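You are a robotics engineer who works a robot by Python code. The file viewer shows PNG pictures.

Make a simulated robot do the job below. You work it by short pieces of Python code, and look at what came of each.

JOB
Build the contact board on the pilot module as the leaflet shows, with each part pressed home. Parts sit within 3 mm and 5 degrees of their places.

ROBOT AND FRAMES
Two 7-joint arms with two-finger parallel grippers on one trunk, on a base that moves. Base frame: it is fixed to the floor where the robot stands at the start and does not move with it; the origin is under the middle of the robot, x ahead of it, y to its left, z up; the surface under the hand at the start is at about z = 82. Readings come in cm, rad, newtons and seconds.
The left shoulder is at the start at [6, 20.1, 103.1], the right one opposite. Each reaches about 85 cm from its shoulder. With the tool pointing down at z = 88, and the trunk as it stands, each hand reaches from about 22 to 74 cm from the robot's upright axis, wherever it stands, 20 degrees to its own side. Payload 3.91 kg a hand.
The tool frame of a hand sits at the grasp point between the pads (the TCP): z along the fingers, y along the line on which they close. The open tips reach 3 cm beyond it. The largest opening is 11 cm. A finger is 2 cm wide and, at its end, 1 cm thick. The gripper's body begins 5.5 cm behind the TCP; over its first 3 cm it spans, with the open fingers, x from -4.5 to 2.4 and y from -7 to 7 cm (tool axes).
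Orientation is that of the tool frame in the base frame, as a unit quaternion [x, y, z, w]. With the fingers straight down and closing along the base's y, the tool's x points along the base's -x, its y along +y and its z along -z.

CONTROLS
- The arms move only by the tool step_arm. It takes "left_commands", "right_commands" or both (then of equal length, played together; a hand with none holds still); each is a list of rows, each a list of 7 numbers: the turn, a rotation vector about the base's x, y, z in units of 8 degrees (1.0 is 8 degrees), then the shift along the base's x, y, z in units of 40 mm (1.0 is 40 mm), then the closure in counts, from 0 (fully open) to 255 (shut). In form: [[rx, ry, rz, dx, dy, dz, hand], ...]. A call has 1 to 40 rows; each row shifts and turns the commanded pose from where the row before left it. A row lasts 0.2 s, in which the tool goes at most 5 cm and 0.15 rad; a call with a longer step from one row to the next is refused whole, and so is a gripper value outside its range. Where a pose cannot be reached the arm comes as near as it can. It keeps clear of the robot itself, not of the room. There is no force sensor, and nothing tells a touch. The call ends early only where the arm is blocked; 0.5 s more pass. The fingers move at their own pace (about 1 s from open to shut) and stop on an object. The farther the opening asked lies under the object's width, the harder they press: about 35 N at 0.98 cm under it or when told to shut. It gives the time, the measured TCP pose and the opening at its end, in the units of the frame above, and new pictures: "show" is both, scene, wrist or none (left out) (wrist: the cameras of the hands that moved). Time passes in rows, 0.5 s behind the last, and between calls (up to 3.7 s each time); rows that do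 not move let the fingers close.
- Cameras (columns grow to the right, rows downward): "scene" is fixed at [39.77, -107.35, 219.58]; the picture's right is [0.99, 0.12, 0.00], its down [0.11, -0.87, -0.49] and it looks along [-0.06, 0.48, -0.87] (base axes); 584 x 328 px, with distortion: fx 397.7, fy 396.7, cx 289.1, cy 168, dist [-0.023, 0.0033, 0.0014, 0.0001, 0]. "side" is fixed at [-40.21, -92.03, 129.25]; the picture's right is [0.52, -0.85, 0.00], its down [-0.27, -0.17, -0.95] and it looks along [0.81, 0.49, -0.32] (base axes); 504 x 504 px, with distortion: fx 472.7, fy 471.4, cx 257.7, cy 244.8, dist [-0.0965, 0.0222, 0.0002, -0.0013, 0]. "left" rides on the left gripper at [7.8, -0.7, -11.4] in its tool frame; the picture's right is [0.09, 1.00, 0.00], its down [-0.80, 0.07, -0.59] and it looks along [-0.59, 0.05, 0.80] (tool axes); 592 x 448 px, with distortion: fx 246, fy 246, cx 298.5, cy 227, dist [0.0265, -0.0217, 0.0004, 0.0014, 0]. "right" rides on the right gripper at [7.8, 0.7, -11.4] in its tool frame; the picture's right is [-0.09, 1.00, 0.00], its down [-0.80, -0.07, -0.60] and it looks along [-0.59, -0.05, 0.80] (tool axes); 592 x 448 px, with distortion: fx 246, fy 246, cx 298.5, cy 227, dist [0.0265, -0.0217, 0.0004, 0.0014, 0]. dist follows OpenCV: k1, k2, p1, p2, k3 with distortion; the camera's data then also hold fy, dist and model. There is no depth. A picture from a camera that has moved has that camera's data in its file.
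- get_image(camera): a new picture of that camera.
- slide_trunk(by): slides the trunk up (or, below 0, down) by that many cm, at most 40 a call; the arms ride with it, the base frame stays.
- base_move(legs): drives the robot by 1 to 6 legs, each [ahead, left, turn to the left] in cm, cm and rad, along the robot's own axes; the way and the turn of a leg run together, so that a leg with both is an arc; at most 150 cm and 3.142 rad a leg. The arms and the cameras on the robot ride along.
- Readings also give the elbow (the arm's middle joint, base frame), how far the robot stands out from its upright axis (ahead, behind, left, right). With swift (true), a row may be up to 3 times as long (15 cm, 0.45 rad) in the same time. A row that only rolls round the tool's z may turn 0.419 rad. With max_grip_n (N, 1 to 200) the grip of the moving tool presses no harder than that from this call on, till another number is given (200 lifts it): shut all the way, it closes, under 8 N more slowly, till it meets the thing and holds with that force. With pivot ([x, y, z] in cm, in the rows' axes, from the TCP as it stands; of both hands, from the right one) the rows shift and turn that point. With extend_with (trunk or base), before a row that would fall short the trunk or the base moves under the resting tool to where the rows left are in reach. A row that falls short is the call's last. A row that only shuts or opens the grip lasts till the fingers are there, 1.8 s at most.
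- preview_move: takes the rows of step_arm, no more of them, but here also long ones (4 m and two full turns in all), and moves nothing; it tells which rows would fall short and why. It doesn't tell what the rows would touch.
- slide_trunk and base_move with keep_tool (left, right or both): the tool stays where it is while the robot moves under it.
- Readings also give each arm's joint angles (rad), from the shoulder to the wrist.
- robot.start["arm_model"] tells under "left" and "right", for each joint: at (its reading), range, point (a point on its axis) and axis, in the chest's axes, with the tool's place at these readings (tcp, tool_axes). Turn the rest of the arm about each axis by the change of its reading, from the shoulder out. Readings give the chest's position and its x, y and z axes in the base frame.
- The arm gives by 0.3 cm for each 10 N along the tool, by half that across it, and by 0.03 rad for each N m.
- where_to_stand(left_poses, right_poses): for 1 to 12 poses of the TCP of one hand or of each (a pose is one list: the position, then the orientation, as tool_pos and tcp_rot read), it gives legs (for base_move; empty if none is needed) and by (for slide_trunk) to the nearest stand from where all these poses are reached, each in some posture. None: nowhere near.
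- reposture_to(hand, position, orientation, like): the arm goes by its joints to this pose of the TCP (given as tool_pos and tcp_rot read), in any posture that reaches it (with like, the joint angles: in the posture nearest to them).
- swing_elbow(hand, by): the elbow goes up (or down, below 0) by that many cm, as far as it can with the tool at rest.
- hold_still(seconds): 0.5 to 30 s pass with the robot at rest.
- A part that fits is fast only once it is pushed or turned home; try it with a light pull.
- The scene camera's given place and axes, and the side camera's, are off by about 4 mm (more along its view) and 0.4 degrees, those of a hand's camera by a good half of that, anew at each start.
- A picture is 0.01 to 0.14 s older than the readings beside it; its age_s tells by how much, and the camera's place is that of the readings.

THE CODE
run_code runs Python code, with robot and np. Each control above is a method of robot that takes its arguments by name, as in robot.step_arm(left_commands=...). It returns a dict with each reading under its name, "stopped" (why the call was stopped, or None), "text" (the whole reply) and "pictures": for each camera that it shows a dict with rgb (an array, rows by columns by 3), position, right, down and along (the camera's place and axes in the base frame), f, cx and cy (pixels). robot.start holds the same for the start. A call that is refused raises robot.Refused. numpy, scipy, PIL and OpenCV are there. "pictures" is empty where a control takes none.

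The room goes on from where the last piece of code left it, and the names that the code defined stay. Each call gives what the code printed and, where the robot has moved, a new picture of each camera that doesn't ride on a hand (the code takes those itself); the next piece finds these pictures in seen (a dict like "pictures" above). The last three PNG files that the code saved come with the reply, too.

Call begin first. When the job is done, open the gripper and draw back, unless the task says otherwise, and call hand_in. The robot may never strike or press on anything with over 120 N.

Request:
begin()

```text
The code runs in /workdir/runs/start0.
time_s: 0.0
left_tool_pos: [37.64, -3.52, 117.03]
left_tcp_rot: [0.0, 1.0, 0.001, -0.001]
left_opening: 11.0
left_joint angles: [-0.815, 0.478, 0.012, 1.276, -0.241, 1.648, 0.84]
left_elbow: [16.47, 19.84, 135.05]
right_tool_pos: [27.96, -40.14, 118.34]
right_tcp_rot: [0.0, 1.0, 0.001, 0.0]
right_opening: 10.98
right_joint angles: [0.468, -0.227, 0.136, 1.552, -0.302, 1.693, -0.389]
right_elbow: [-0.93, -28.23, 134.96]
trunk travel left (down, up): [-47.5, 11.5]
robot x, y, heading: [0.06, -0.35, 0.002]
stands out: [42.8, 28.7, 29.8, 47.1]
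chest position: [0.12, -0.03, 103.1]
chest axes: [[1.0, 0.0, -0.001], [0.0, 1.0, 0.0009], [0.001, -0.0009, 1.0]]
at 0 s; pictures: scene, side
```

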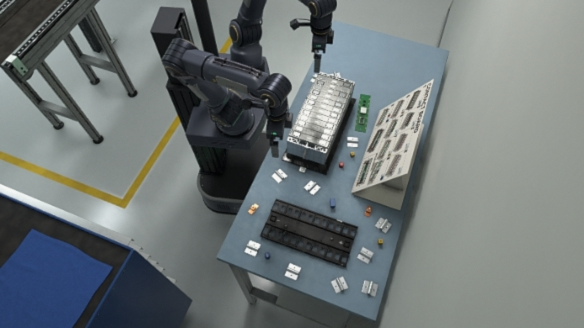

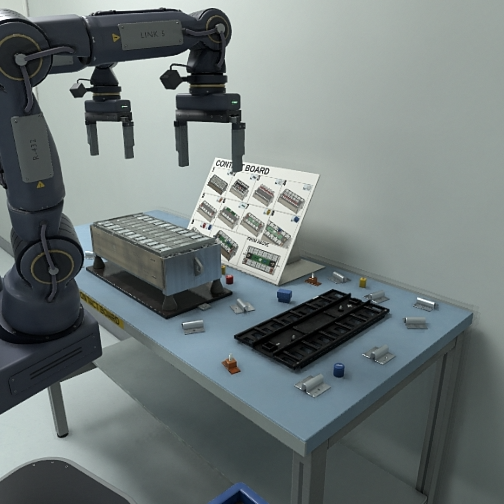

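```python
from PIL import Image
import cv2, os
print(robot.start.keys())
print(robot.start['arm_model'])
for c in ['left','right']:
    r=robot.get_image(camera=c)
    print(r.keys())
    p=r['pictures'][c]
    print({k:v for k,v in p.items() if k!='rgb'})
    Image.fromarray(p['rgb']).resize((1184,896),Image.LANCZOS).save(c+'.png')
print(r['text'])
```

```text
dict_keys(['stopped', 'text', 'time_s', 'left_tool_pos', 'left_tcp_rot', 'left_opening', 'left_joint angles', 'left_elbow', 'right_tool_pos', 'right_tcp_rot', 'right_opening', 'right_joint angles', 'right_elbow', 'trunk travel left (down, up)', 'robot x, y, heading', 'stands out', 'chest position', 'chest axes', 'pictures', 'arm_model'])
{'left': {'at': [-0.81542, 0.47892, 0.01187, 1.27584, -0.24086, 1.64707, 0.83933], 'range': [[-2.25147, 2.25147], [-1.46608, 2.05949], [-2.56563, 2.56563], [0.03491, 2.6529], [-2.86234, 2.86234], [-2.00713, 2.00713], [-3.00197, 3.00197]], 'point': [[5.91, 14.7, -15.1], [5.9, 20.23, 0.01], [9.09, 20.13, 9.63], [16.54, 19.89, 32.09], [23.18, 12.48, 32.87], [37.31, -3.27, 34.51], [37.31, -3.27, 27.51]], 'axis': [[-0.001, 0.3437, 0.9391], [0.7283, 0.6438, -0.2349], [-0.3149, 0.01, -0.9491], [0.7355, 0.6346, -0.2374], [-0.6656, 0.7423, -0.0777], [0.7445, 0.6676, 0.0005], [-0.0013, 0.0008, 1.0]], 'slides': [False, False, False, False, False, False, False], 'tcp': [37.33, -3.28, 14.01], 'tool_axes': [[-1.0, 0.0004, -0.0013], [0.0004, 1.0, -0.0007], [0.0013, -0.0008, -1.0]]}, 'right': {'at': [0.46792, -0.22777, 0.13579, 1.55073, -0.30142, 1.69227, -0.38956], 'range': [[-2.25147, 2.25147], [-1.46608, 2.05949], [-2.56563, 2.56563], [0.03491, 2.6529], [-2.86234, 2.86234], [-2.00713, 2.00713], [-3.00197, 3.00197]], 'point': [[5.91, -14.55, -15.08], [5.9, -20.05, 0.05], [3.84, -22.46, 9.68],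 [-0.95, -28.08, 32.16], [8.22, -31.84, 33.38], [27.7, -39.84, 35.98], [27.71, -39.85, 28.98]], 'axis': [[0.001, 0.3421, -0.9397], [0.4508, 0.8386, 0.3058], [-0.2025, -0.2376, 0.9501], [0.329, 0.8972, 0.2945], [0.9181, -0.3769, 0.1225], [0.3798, 0.9251, -0.0002], [0.0011, -0.0007, -1.0]], 'slides': [False, False, False, False, False, False, False], 'tcp': [27.72, -39.85, 15.48], 'tool_axes': [[-1.0, 0.0001, -0.0011], [0.0001, 1.0, -0.0007], [0.0011, -0.0007, -1.0]]}}
dict_keys(['stopped', 'text', 'taken', 'pictures'])
{'position': array([ 29.91,  -4.12, 128.28]), 'right': array([-8.740e-02,  9.962e-01,  8.000e-04]), 'down': array([0.8004, 0.0696, 0.5954]), 'along': array([ 0.5931,  0.0527, -0.8034]), 'f': 246.0, 'cx': 298.5, 'cy': 227.0, 'fy': 246.0, 'dist': array([ 0.0265, -0.0217,  0.0004,  0.0014,  0.    ]), 'model': 'radial', 'age_s': 0.021}
dict_keys(['stopped', 'text', 'taken', 'pictures'])
{'position': array([ 20.21, -39.33, 129.73]), 'right': array([0.0871, 0.9962, 0.002 ]), 'down': array([ 0.801 , -0.0711,  0.5945]), 'along': array([ 0.5923, -0.0502, -0.8041]), 'f': 246.0, 'cx': 298.5, 'cy': 227.0, 'fy': 246.0, 'dist': array([ 0.0265, -0.0217,  0.0004,  0.0014,  0.    ]), 'model': 'radial', 'age_s': 0.035}
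taken
at 0 s; pictures: left.png, right.png
```

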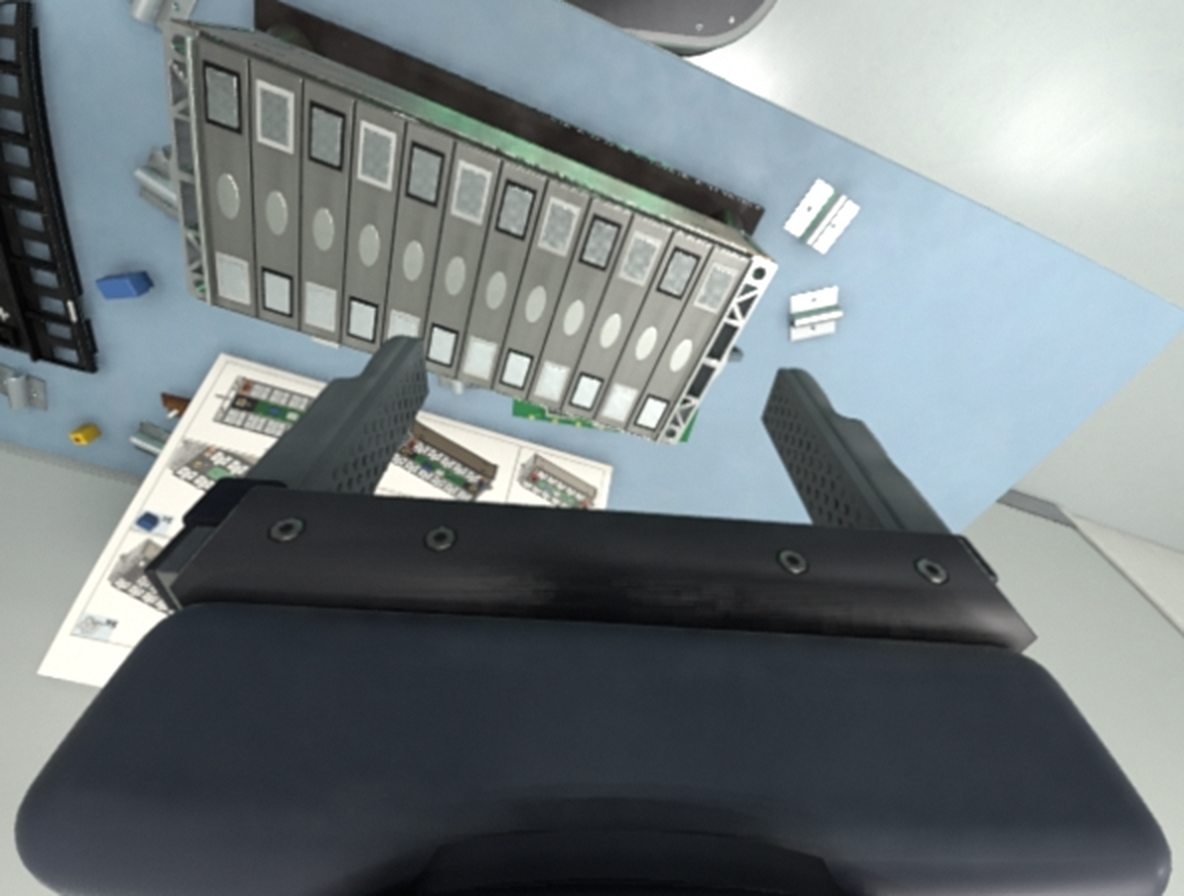

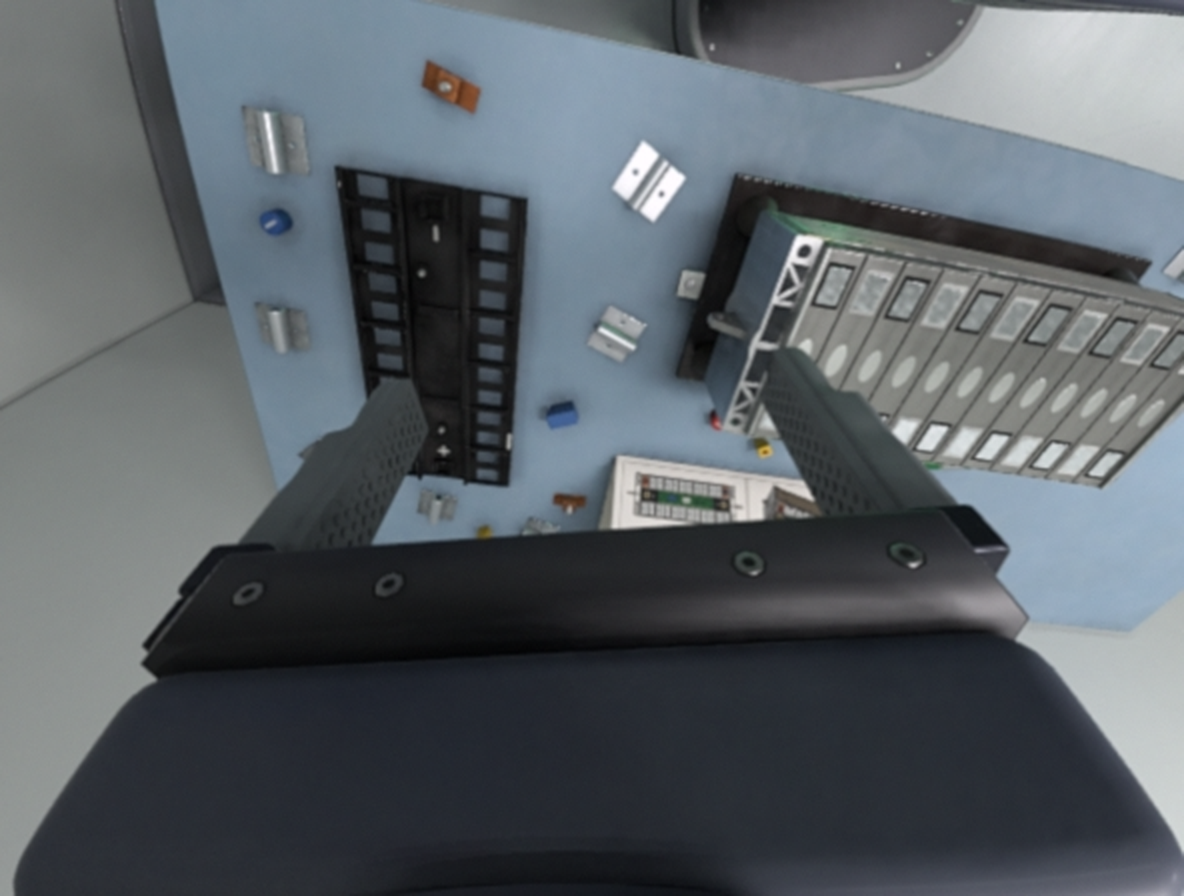

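```python
from scipy.spatial.transform import Rotation as Rot
from PIL import ImageDraw
np.set_printoptions(precision=3,suppress=True,linewidth=160)
def Kof(p): return np.array([[p['f'],0,p['cx']],[0,p.get('fy',p['f']),p['cy']],[0,0,1.]])
def Rof(p):
    M=np.array([p['right'],p['down'],p['along']],float)
    U,_,Vt=np.linalg.svd(M); return U@Vt
def ray(p,uv):
    uv=np.array(uv,float).reshape(-1,1,2)
    n=cv2.undistortPoints(uv,Kof(p),np.array(p['dist'],float)).reshape(-1,2)
    d=np.c_[n,np.ones(len(n))]@Rof(p)
    return d/np.linalg.norm(d,axis=1,keepdims=True)
def onz(p,uv,z):
    d=ray(p,uv); o=np.array(p['position'],float)
    r=o+d*((z-o[2])/d[:,2])[:,None]
    return r[0] if np.ndim(uv)==1 else r
def proj(p,X):
    X=np.array(X,float); Y=(X.reshape(-1,3)-p['position'])@Rof(p).T
    uv,_=cv2.projectPoints(Y,np.zeros(3),np.zeros(3),Kof(p),np.array(p['dist'],float))
    uv=uv.reshape(-1,2)
    return uv[0] if X.ndim==1 else uv
def tri(obs):
    A=np.zeros((3,3));b=np.zeros(3)
    for p,uv in obs:
        d=ray(p,uv)[0];M=np.eye(3)-np.outer(d,d);A+=M;b+=M@np.array(p['position'])
    X=np.linalg.solve(A,b)
    return X,[np.round(proj(p,X)-uv,1) for p,uv in obs]
def crop(p,box,s,name,grid=20):
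    x0,y0,x1,y1=box
    im=Image.fromarray(p['rgb']).crop(box).resize((int((x1-x0)*s),int((y1-y0)*s)),Image.BICUBIC)
    d=ImageDraw.Draw(im)
    if grid:
        for x in range((x0//grid+1)*grid,x1,grid):
            X=(x-x0+.5)*s; d.line([X,0,X,8],fill='yellow'); d.text((X+2,8),str(x),fill='yellow')
        for y in range((y0//grid+1)*grid,y1,grid):
            Y=(y-y0+.5)*s; d.line([0,Y,8,Y],fill='yellow'); d.text((10,Y-5),str(y),fill='yellow')
    im.save(name)
def img(c): return robot.get_image(camera=c)['pictures'][c]
S0=robot.start['pictures']['scene']; D0=robot.start['pictures']['side']
L0=img('left');R0=img('right')
crop(S0,(200,10,460,328),4,'a.png'); crop(D0,(40,140,490,460),3,'b.png')
```

```text
at 0 s; pictures: a.png, b.png
```

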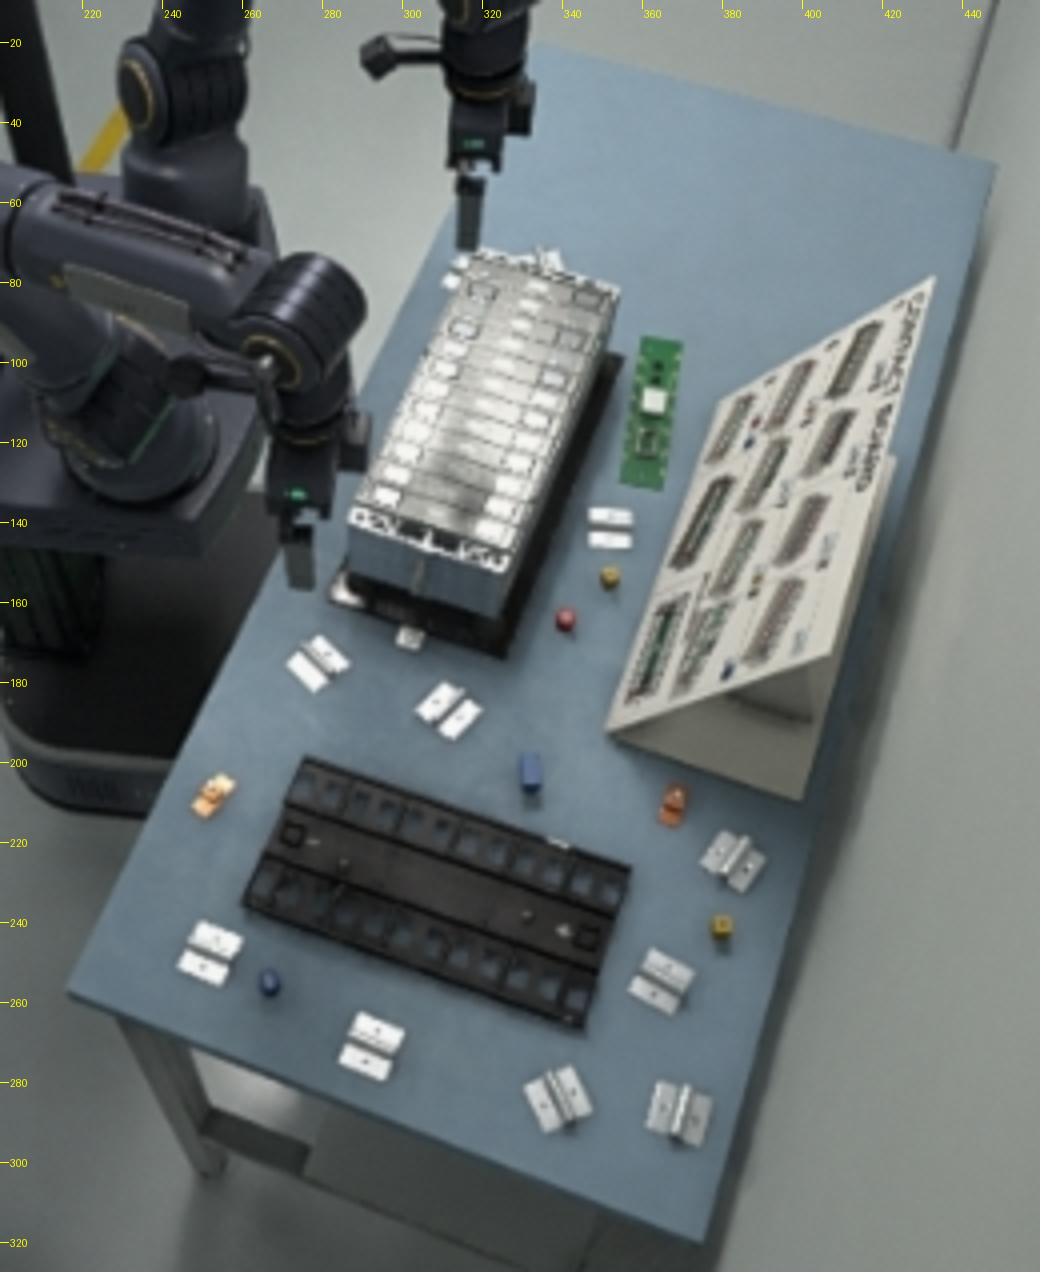

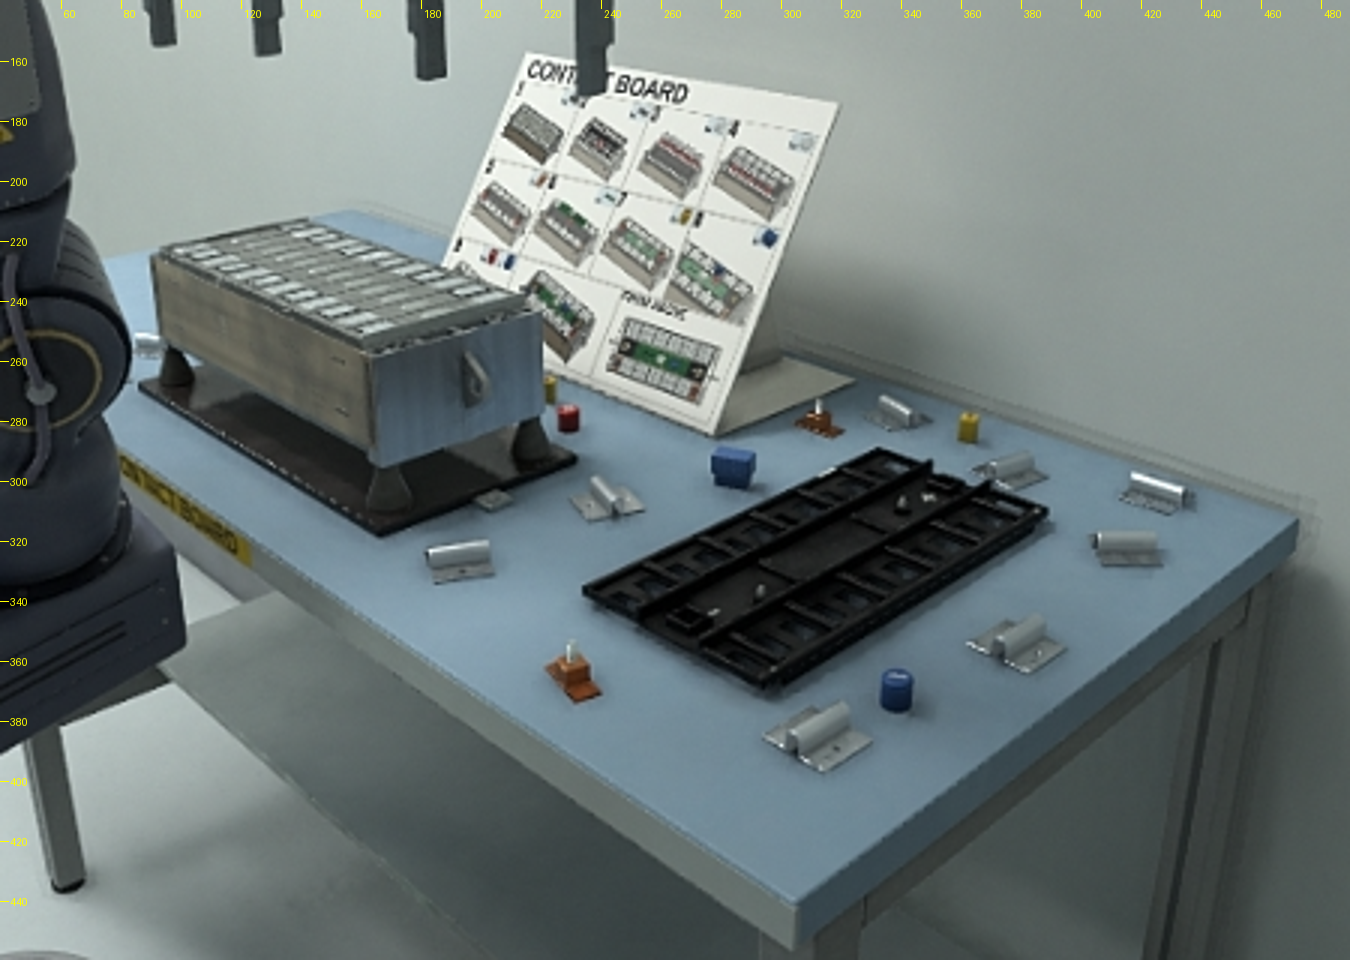

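```python
def sa(x,y): return (200+x/4-.5,10+y/4-.5)
def sb(x,y): return (40+x/3-.5,140+y/3-.5)
def h2(x,y): return (x/2-.5,y/2-.5)
print('leaf TL',tri([(S0,sa(934,277)),(D0,sb(526,53))]))
print('leaf TR',tri([(S0,sa(830,652)),(D0,sb(840,103)),(L0,h2(38,674))]))
print('leaf BR',tri([(S0,sa(606,728)),(D0,sb(714,432)),(L0,h2(221,354)),(R0,h2(617,457))]))
print('leaf BL',tri([(S0,sa(720,402)),(L0,h2(612,466))]))
print('table near right',tri([(S0,sa(68,990)),(D0,sb(800,905))]))
print('table far right',tri([(S0,sa(706,1240)),(D0,sb(1297,520))]))
print('table far left',onz(S0,sa(997,165),82), 'near left',onz(S0,sa(535,42),82))
print('mod near right',tri([(S0,sa(348,516)),(D0,sb(372,356)),(L0,h2(167,20)),(R0,h2(797,235))]))
print('mod far right',tri([(S0,sa(502,571)),(D0,sb(541,311)),(L0,h2(190,298)),(R0,h2(722,430))]))
print('mod near left',tri([(S0,sa(474,249)),(D0,sb(151,254)),(L0,h2(777,262))]))
print('mod far left',tri([(S0,sa(620,288)),(L0,h2(682,443))]))
pts={'bb1':(318,663),'bb2':(448,710),'bb3':(610,528),'bb4':(733,860),'bb5':(661,980),'bb6':(679,1112),'bb7':(558,1098),'bb8':(371,1046),'bb9':(210,952),'t1':(213,796),'t2':(673,805),'y1':(610,577),'y2':(721,927),'red':(565,619),'blue':(269,982),'plug':(531,772),'pcb':(652,412),'c1':(306,758),'c2':(631,868),'c3':(584,1028),'c4':(244,902)}
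for k,v in pts.items(): print(k,onz(S0,sa(*v),82.5))
print(onz(L0,h2(822,216),82.5),onz(L0,h2(815,313),82.5))
```

```text
leaf TL (array([ 80.383,  -2.499, 108.249]), [array([0.2, 0.6]), array([-0.6, -0.4])])
leaf TR (array([ 69.414, -43.58 , 108.423]), [array([-1.1,  0.9]), array([ 0. , -0.6]), array([2.1, 1.6])])
leaf BR (array([ 54.954, -39.771,  82.719]), [array([-0.9,  1. ]), array([-0.1, -0.7]), array([0.4, 2.8]), array([ 1. , -1.4])])
leaf BL (array([65.472,  0.861, 82.575]), [array([-0.6,  0.6]), array([0.7, 1.3])])
table near right (array([  9.366, -70.048,  81.462]), [array([ 0. , -0.3]), array([0.7, 0.4])])
table far right (array([ 65.824, -84.402,  81.083]), [array([-0.,  0.]), array([-0.1, -0. ])])
table far left [98.423 41.343 82.   ] near left [42.294 55.692 82.   ]
mod near right (array([ 28.917, -26.617,  94.976]), [array([-0.2,  0.8]), array([-0.3, -0.2]), array([-0.5,  2.6]), array([ 2.6, -1.4])])
mod far right (array([ 43.773, -30.712,  94.969]), [array([0.2, 0.4]), array([ 0.4, -0.9]), array([0.2, 0.6]), array([ 0.9, -1.8])])
mod near left (array([37.995,  8.028, 95.082]), [array([0.4, 0.2]), array([-1.4, -0.3]), array([-1.8,  0.5])])
mod far left (array([53.065,  5.064, 94.533]), [array([-0.2,  0.2]), array([0.3, 0.5])])
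bb1 [ 27.079 -35.53   82.5  ]
bb2 [ 40.147 -39.101  82.5  ]
bb3 [ 54.685 -16.364  82.5  ]
bb4 [ 67.458 -51.213  82.5  ]
bb5 [ 61.244 -63.269  82.5  ]
bb6 [ 63.105 -74.563  82.5  ]
bb7 [ 52.862 -74.61   82.5  ]
bb8 [ 36.583 -72.113  82.5  ]
bb9 [ 21.425 -65.528  82.5  ]
t1 [ 19.224 -50.664  82.5  ]
t2 [ 61.862 -46.409  82.5  ]
y1 [ 54.94 -22.25  82.5 ]
y2 [ 66.44  -57.756  82.5  ]
red [ 50.722 -27.672  82.5  ]
blue [ 27.023 -67.588  82.5  ]
plug [ 48.504 -44.644  82.5  ]
pcb [58.512 -0.99  82.5  ]
c1 [ 27.306 -45.76   82.5  ]
c2 [ 58.215 -53.108  82.5  ]
c3 [ 54.735 -68.344  82.5  ]
c4 [ 23.701 -60.563  82.5  ]
[36.964 15.55  82.5  ] [45.201 17.919 82.5  ]
at 0 s; pictures: none, as the robot has not moved
```

```python
ST=dict(robot.start)
GR={'left':0,'right':0}
def upd(r):
    for k,v in r.items():
        if k not in('pictures',): ST[k]=v
    return r
def pose(h): return np.array(ST[h+'_tool_pos'],float),Rot.from_quat(ST[h+'_tcp_rot'])
RD=Rot.from_quat([0,1,0,0])
def ori(yaw,pitch=0,roll=0):
    # yaw about base z (deg); pitch>0 points the fingers forward; 
    return Rot.from_euler('z',yaw,degrees=True)*Rot.from_euler('y',-pitch,degrees=True)*Rot.from_euler('x',roll,degrees=True)*RD
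def rows_to(p0,R0_,p1,R1,g,v=4.0,w=0.13,nmin=1):
    dp=np.array(p1,float)-p0; rv=(R1*R0_.inv()).as_rotvec()
    n=max(nmin,int(np.ceil(np.linalg.norm(dp)/v)),int(np.ceil(np.linalg.norm(rv)/w)))
    return [list(rv/n/np.radians(8))+list(dp/n/4)+[g] for i in range(n)]
def send(h,rows,**kw):
    r=None
    for i in range(0,len(rows),40):
        r=upd(robot.step_arm(**{h+'_commands':[[float(x) for x in q] for q in rows[i:i+40]]},**kw))
        if r['stopped']: print('STOPPED',r['stopped']); break
    return r
def mv(h,p,R=None,g=None,v=4.0,w=0.13,quiet=False,**kw):
    p0,R0_=pose(h)
    if R is None: R=R0_
    if g is not None: GR[h]=g
    r=send(h,rows_to(p0,R0_,p,R,GR[h],v,w),**kw)
    p1,R1=pose(h)
    if not quiet: print(h,'at',p1,'err',p1-np.array(p),'rot err',np.degrees((R1*R.inv()).as_rotvec()),'open',ST[h+'_opening'])
    return r
def prev(h,p,R):
    p0,R0_=pose(h)
    return robot.preview_move(**{h+'_commands':[[float(x) for x in q] for q in rows_to(p0,R0_,p,R,GR[h])]})['text']
r=mv('left',[38,22,117],ori(0))
print(r['text'])
LC=np.array([67.55,-21.25,95.5]); LU=np.array([-10.7,-40.9,0]);LU/=np.linalg.norm(LU); LV=np.array([14.68,-3.6,25.7]);LV-=LU*(LV@LU);LV/=np.linalg.norm(LV); LN=np.cross(LU,LV); print(LN)
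R=ori(-14.7,35)
campos=LC+LN*28+LV*1
tcp=campos-R.apply([7.8,0.7,-11.4]); print(tcp,campos)
print(prev('right',tcp,R))
```

```text
left at [ 37.88  22.17 117.13] err [-0.12  0.17  0.13] rot err [0.115 0.229 0.   ] open 11.0
time_s: 2.5
left_tool_pos: [37.88, 22.17, 117.13]
left_tcp_rot: [0.0, 1.0, 0.001, -0.002]
left_opening: 11.0
left_joint angles: [-0.457, 0.063, -0.164, 1.527, -0.326, 1.655, 0.281]
left_elbow: [7.99, 30.82, 134.79]
right_tool_pos: [27.87, -39.95, 118.51]
right_tcp_rot: [0.0, 1.0, 0.001, 0.0]
right_opening: 10.98
right_joint angles: [0.468, -0.227, 0.136, 1.55, -0.302, 1.695, -0.389]
right_elbow: [-0.93, -28.23, 134.96]
left joints allow a turn about the tool's z of: [3.316, -2.618]
trunk travel left (down, up): [-47.5, 11.5]
robot x, y, heading: [0.06, -0.35, 0.002]
stands out: [42.5, 28.7, 37.8, 47.0]
chest position: [0.13, -0.03, 103.22]
chest axes: [[1.0, 0.0, -0.0008], [0.0, 1.0, 0.0002], [0.0008, -0.0002, 1.0]]
[-0.834  0.218  0.507]
[ 57.018 -19.227 105.691] [ 44.69  -15.27  110.555]
every row is in reach
at 2 s; pictures: scene, side
```

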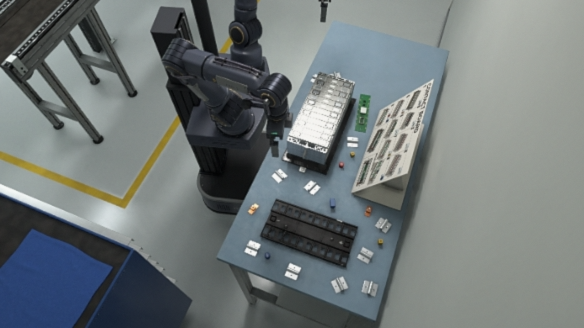

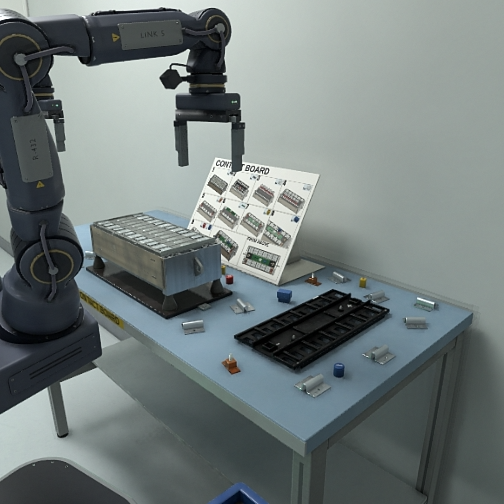

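```python
R=ori(-14.7,42)
campos=LC+LN*28+LV*1
tcp=campos-R.apply([7.8,0.7,-11.4])
r=mv('right',tcp,R)
print(r['text'])
LF=[img('right')]
Image.fromarray(LF[-1]['rgb'][::-1,::-1]).crop((0,130,592,448)).resize((592*3,318*3),Image.LANCZOS).save('a.png')
```

```text
right at [ 57.43 -19.43 107.23] err [-0.068 -0.077 -0.073] rot err [-0.264  0.084 -0.296] open 10.98
time_s: 5.6
left_tool_pos: [37.89, 22.17, 117.17]
left_tcp_rot: [0.0, 1.0, 0.0, -0.002]
left_opening: 11.0
left_joint angles: [-0.459, 0.061, -0.164, 1.527, -0.326, 1.656, 0.284]
left_elbow: [7.99, 30.82, 134.79]
right_tool_pos: [57.43, -19.43, 107.23]
right_tcp_rot: [0.121, 0.926, -0.049, 0.355]
right_opening: 10.98
right_joint angles: [0.026, 0.386, 0.387, 1.7, -1.21, 0.833, 1.182]
right_elbow: [18.78, -31.15, 132.44]
right joints allow a turn about the tool's z of: [1.92, -4.189]
trunk travel left (down, up): [-47.5, 11.5]
robot x, y, heading: [0.06, -0.35, 0.002]
stands out: [61.7, 28.7, 37.9, 38.6]
chest position: [0.06, 0.04, 103.05]
chest axes: [[1.0, 0.0001, -0.0015], [-0.0001, 1.0, 0.0], [0.0015, 0.0, 1.0]]
at 6 s; pictures: scene, side, a.png
```

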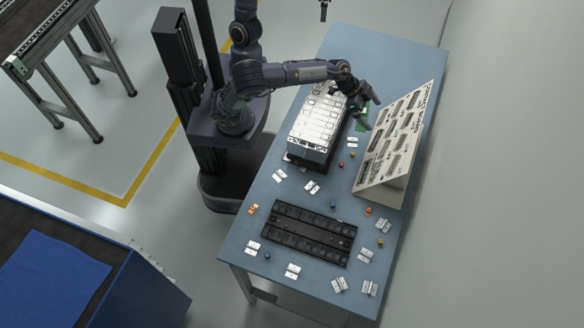

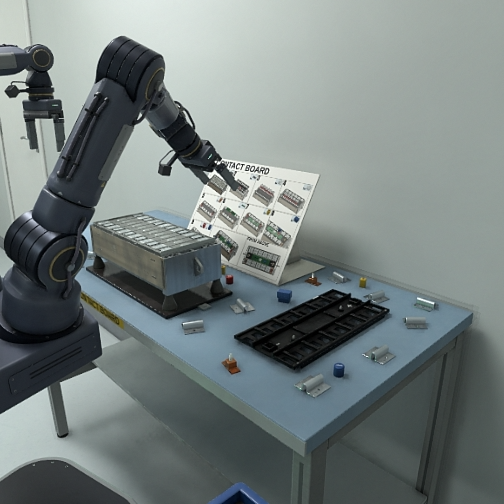

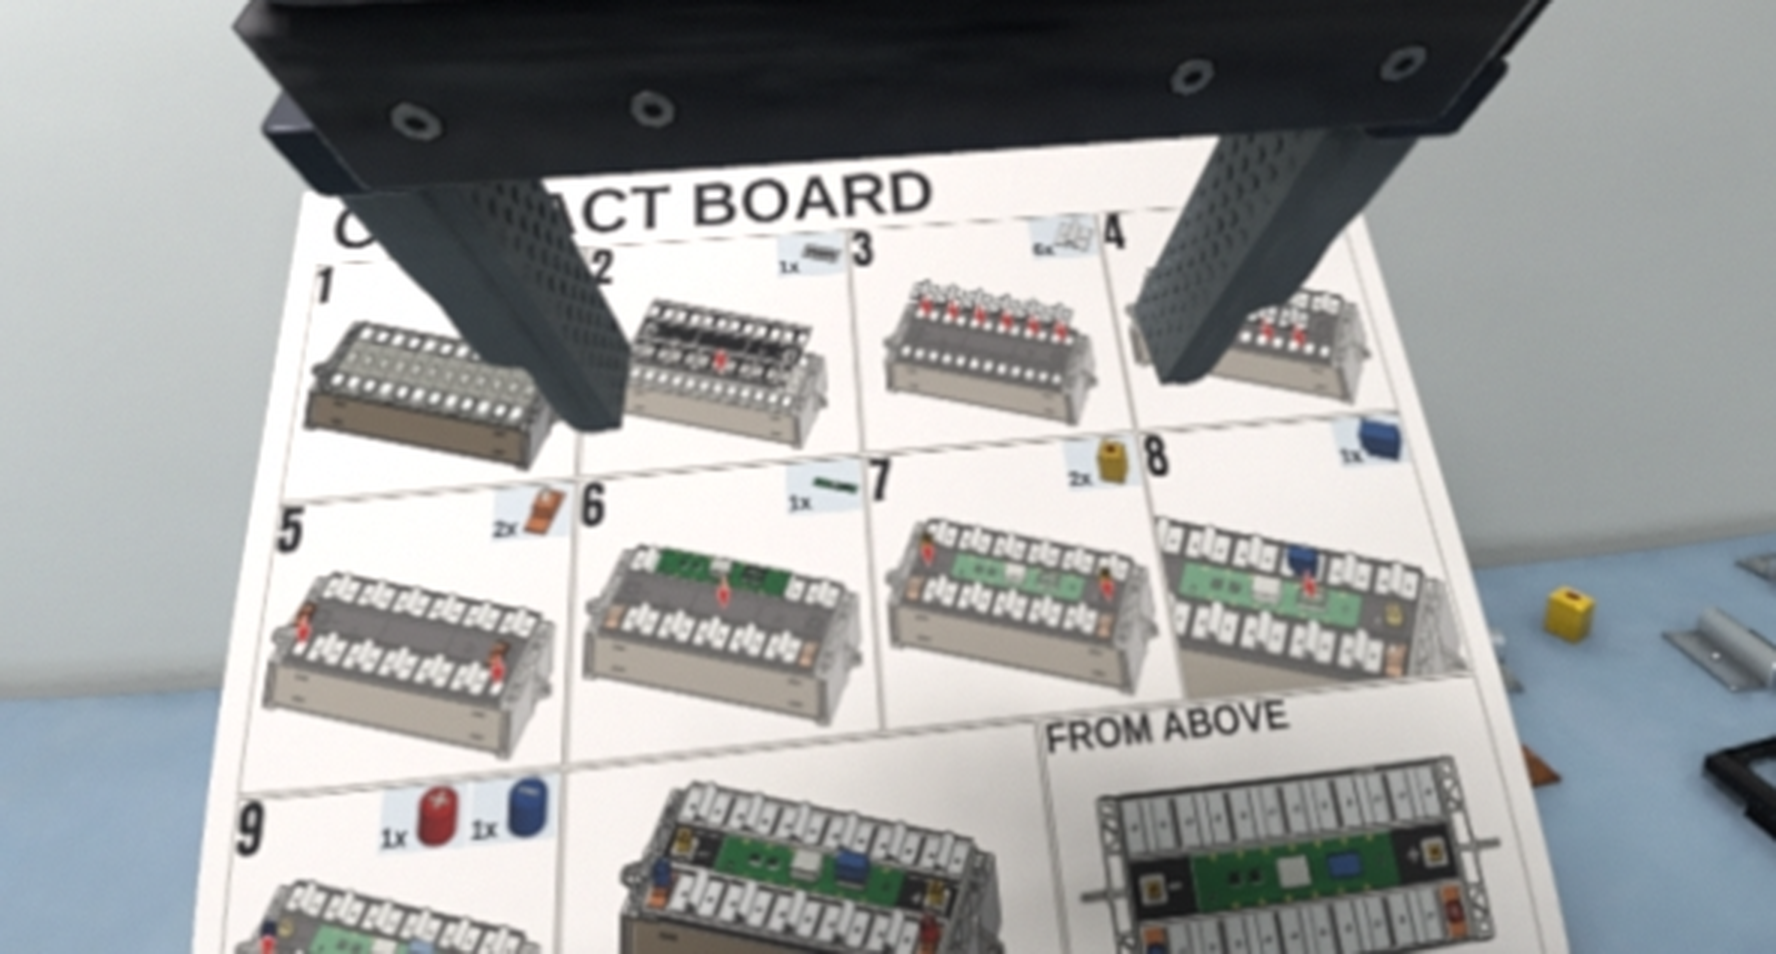

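```python
def rect(p,O,U,V,ur,vr,s):
    us=np.arange(ur[0],ur[1],1/s); vs=np.arange(vr[1],vr[0],-1/s)
    uu,vv=np.meshgrid(us,vs)
    X=O+uu[...,None]*U+vv[...,None]*V
    Y=(X.reshape(-1,3)-p['position'])@Rof(p).T
    x=Y[:,0]/Y[:,2];y=Y[:,1]/Y[:,2];r2=x*x+y*y;k1,k2,p1,p2,k3=p['dist']
    f=1+k1*r2+k2*r2*r2
    xd=x*f+2*p1*x*y+p2*(r2+2*x*x); yd=y*f+p1*(r2+2*y*y)+2*p2*x*y
    mx=(xd*p['f']+p['cx']).reshape(uu.shape).astype('f4'); my=(yd*p['fy']+p['cy']).reshape(uu.shape).astype('f4')
    bad=((r2>2.6)|(Y[:,2]<0)).reshape(uu.shape); mx[bad]=-10
    return cv2.remap(p['rgb'],mx,my,cv2.INTER_CUBIC)
def imgn(c,n=4):
    ps=[img(c) for i in range(n)]
    p=dict(ps[-1]); p['rgb']=np.clip(np.mean([q['rgb'] for q in ps],0)+.5,0,255).astype('u1'); return p
def sharp(a,s,k=1.0):
    b=cv2.GaussianBlur(a,(0,0),s); return np.clip(a.astype(float)*(1+k)-b*k,0,255).astype('u1')
def lookleaf(u,v,pitch,name,w=8,hh=5.5,d=8.5):
    P=LC+LU*u+LV*v; R=ori(-14.7,pitch)
    tcp=P-R.apply([4,0.3,d])
    mv('right',tcp,R)
    p=imgn('right',3); LF.append(p)
    Image.fromarray(sharp(rect(p,P,LU,LV,(-w,w),(-hh,hh),80),5)).save(name)
lookleaf(13,-9.5,35,'a.png')
lookleaf(-2,-9.5,35,'b.png')
lookleaf(-15,-9.5,35,'c.png')
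```

```text
right at [ 57.92 -32.57  96.53] err [-0.058 -0.078 -0.038] rot err [ 0.066 -0.199  0.277] open 10.98
right at [ 61.67 -17.83  96.61] err [-0.105  0.151  0.042] rot err [ 0.123  0.014 -0.199] open 10.98
right at [65.26 -5.66 96.68] err [ 0.195 -0.256  0.112] rot err [0.113 0.16  0.278] open 10.98
at 11 s; pictures: scene, side, a.png, b.png, c.png
```

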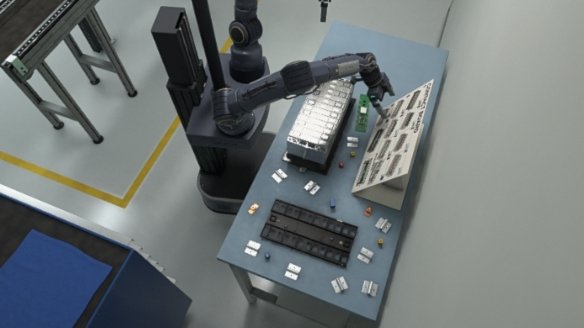

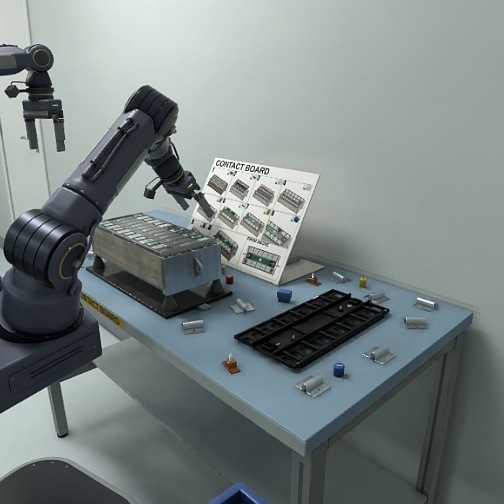

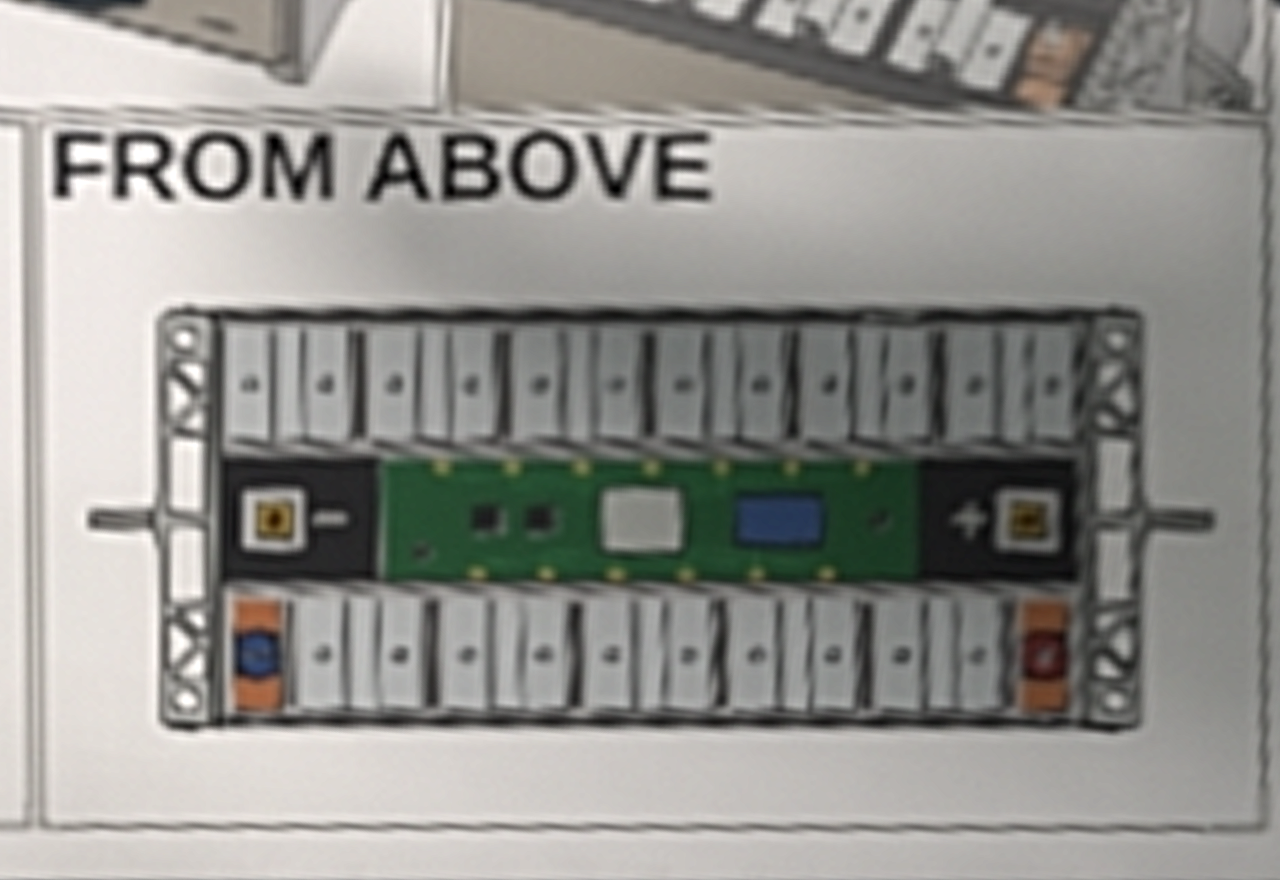

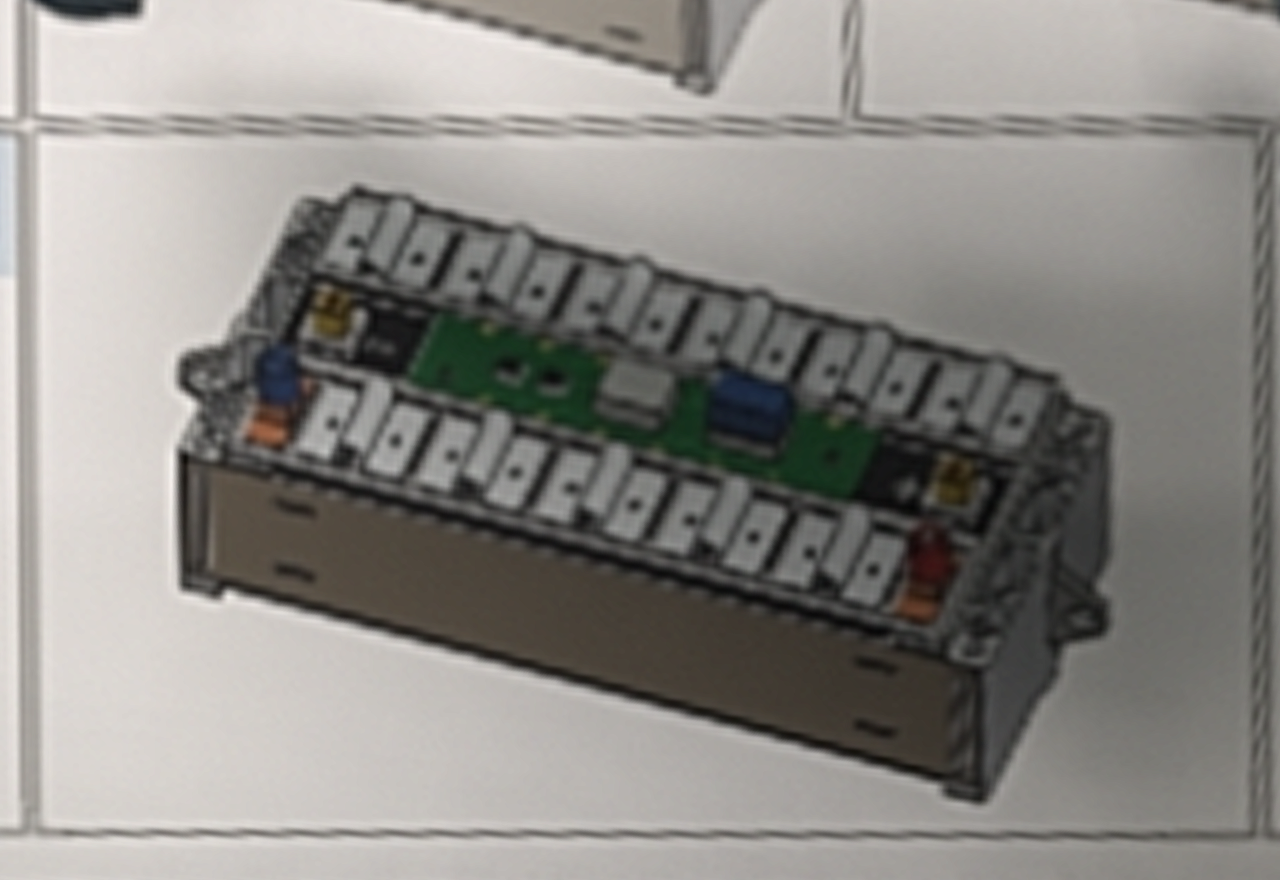

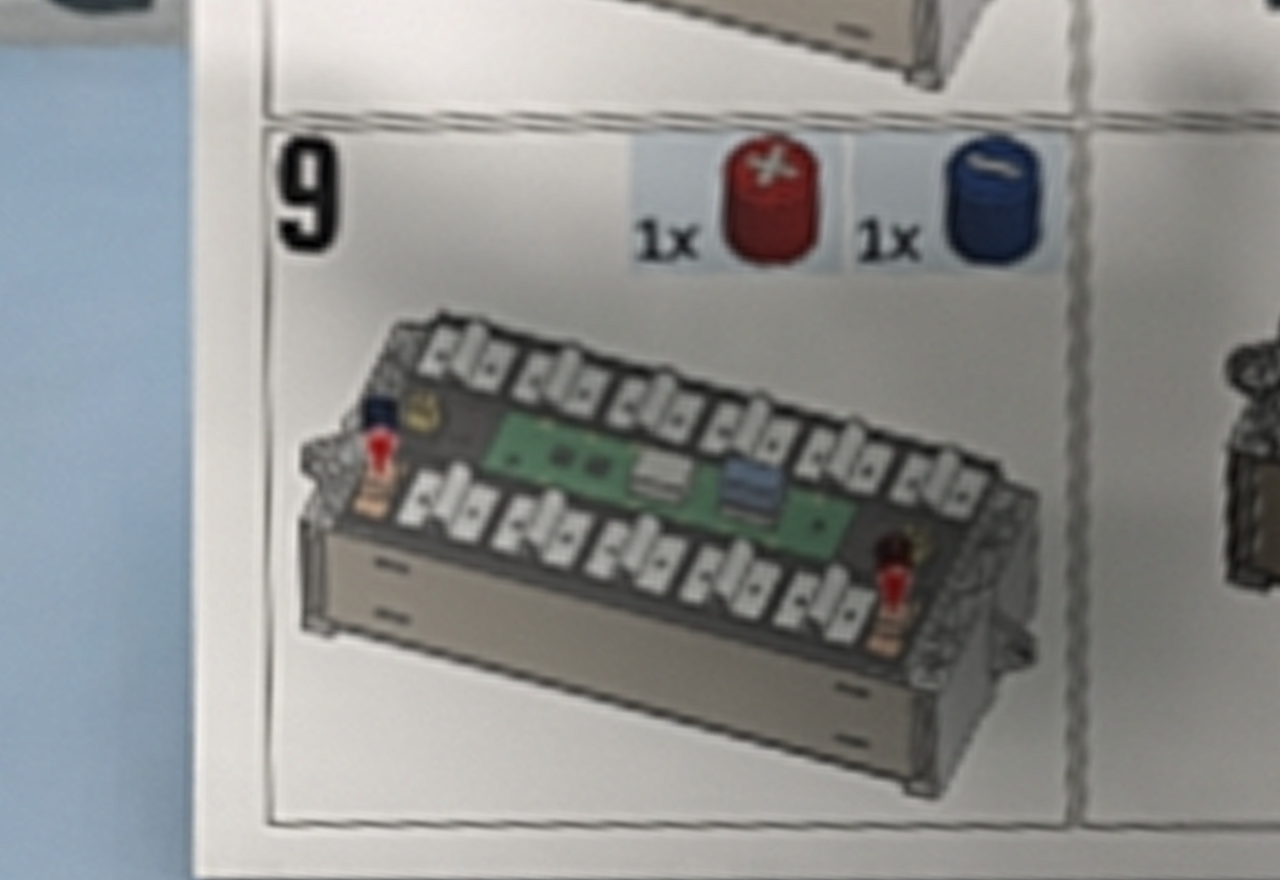

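```python
def lookleaf2(u,v,pitch,w=5.6,hh=4.8,d=7.5,s=65):
    P=LC+LU*u+LV*v; R=ori(-14.7,pitch)
    tcp=P-R.apply([4,0.3,d])
    mv('right',tcp,R)
    p=imgn('right',3); LF.append(p)
    return sharp(rect(p,P,LU,LV,(-w,w),(-hh,hh),s),4)
A=[lookleaf2(u,-0.7,45) for u in(-15,-5,5,15)]
B=[lookleaf2(u,8,45) for u in(15,5,-5,-15)][::-1]
Image.fromarray(np.vstack([np.hstack(B[:2]),np.hstack(B[2:])])).save('a.png')
Image.fromarray(np.vstack([np.hstack(A[:2]),np.hstack(A[2:])])).save('b.png')
```

```text
right at [ 68.55  -6.2  102.93] err [ 0.017  0.111 -0.098] rot err [-0.217  0.073 -0.076] open 10.98
right at [ 66.07 -15.73 103.19] err [0.068 0.255 0.162] rot err [-0.217  0.073 -0.076] open 10.98
right at [ 63.51 -25.87 102.86] err [ 0.039 -0.21  -0.168] rot err [0.475 0.134 0.088] open 10.98
right at [ 60.91 -35.27 102.99] err [-0.03   0.064 -0.038] rot err [-0.244 -0.137 -0.064] open 10.98
right at [ 65.02 -36.51 110.45] err [-0.187 -0.06  -0.078] rot err [-0.082 -0.051 -0.132] open 10.98
right at [ 67.65 -26.63 110.7 ] err [-0.088  0.146  0.172] rot err [0.37  0.148 0.045] open 10.98
right at [ 70.34 -16.85 110.53] err [0.071 0.251 0.002] rot err [-0.082 -0.051 -0.132] open 10.98
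right at [ 72.78  -7.64 110.52] err [-0.02  -0.213 -0.008] rot err [-0.082 -0.051 -0.132] open 10.98
at 21 s; pictures: scene, side, a.png, b.png
```

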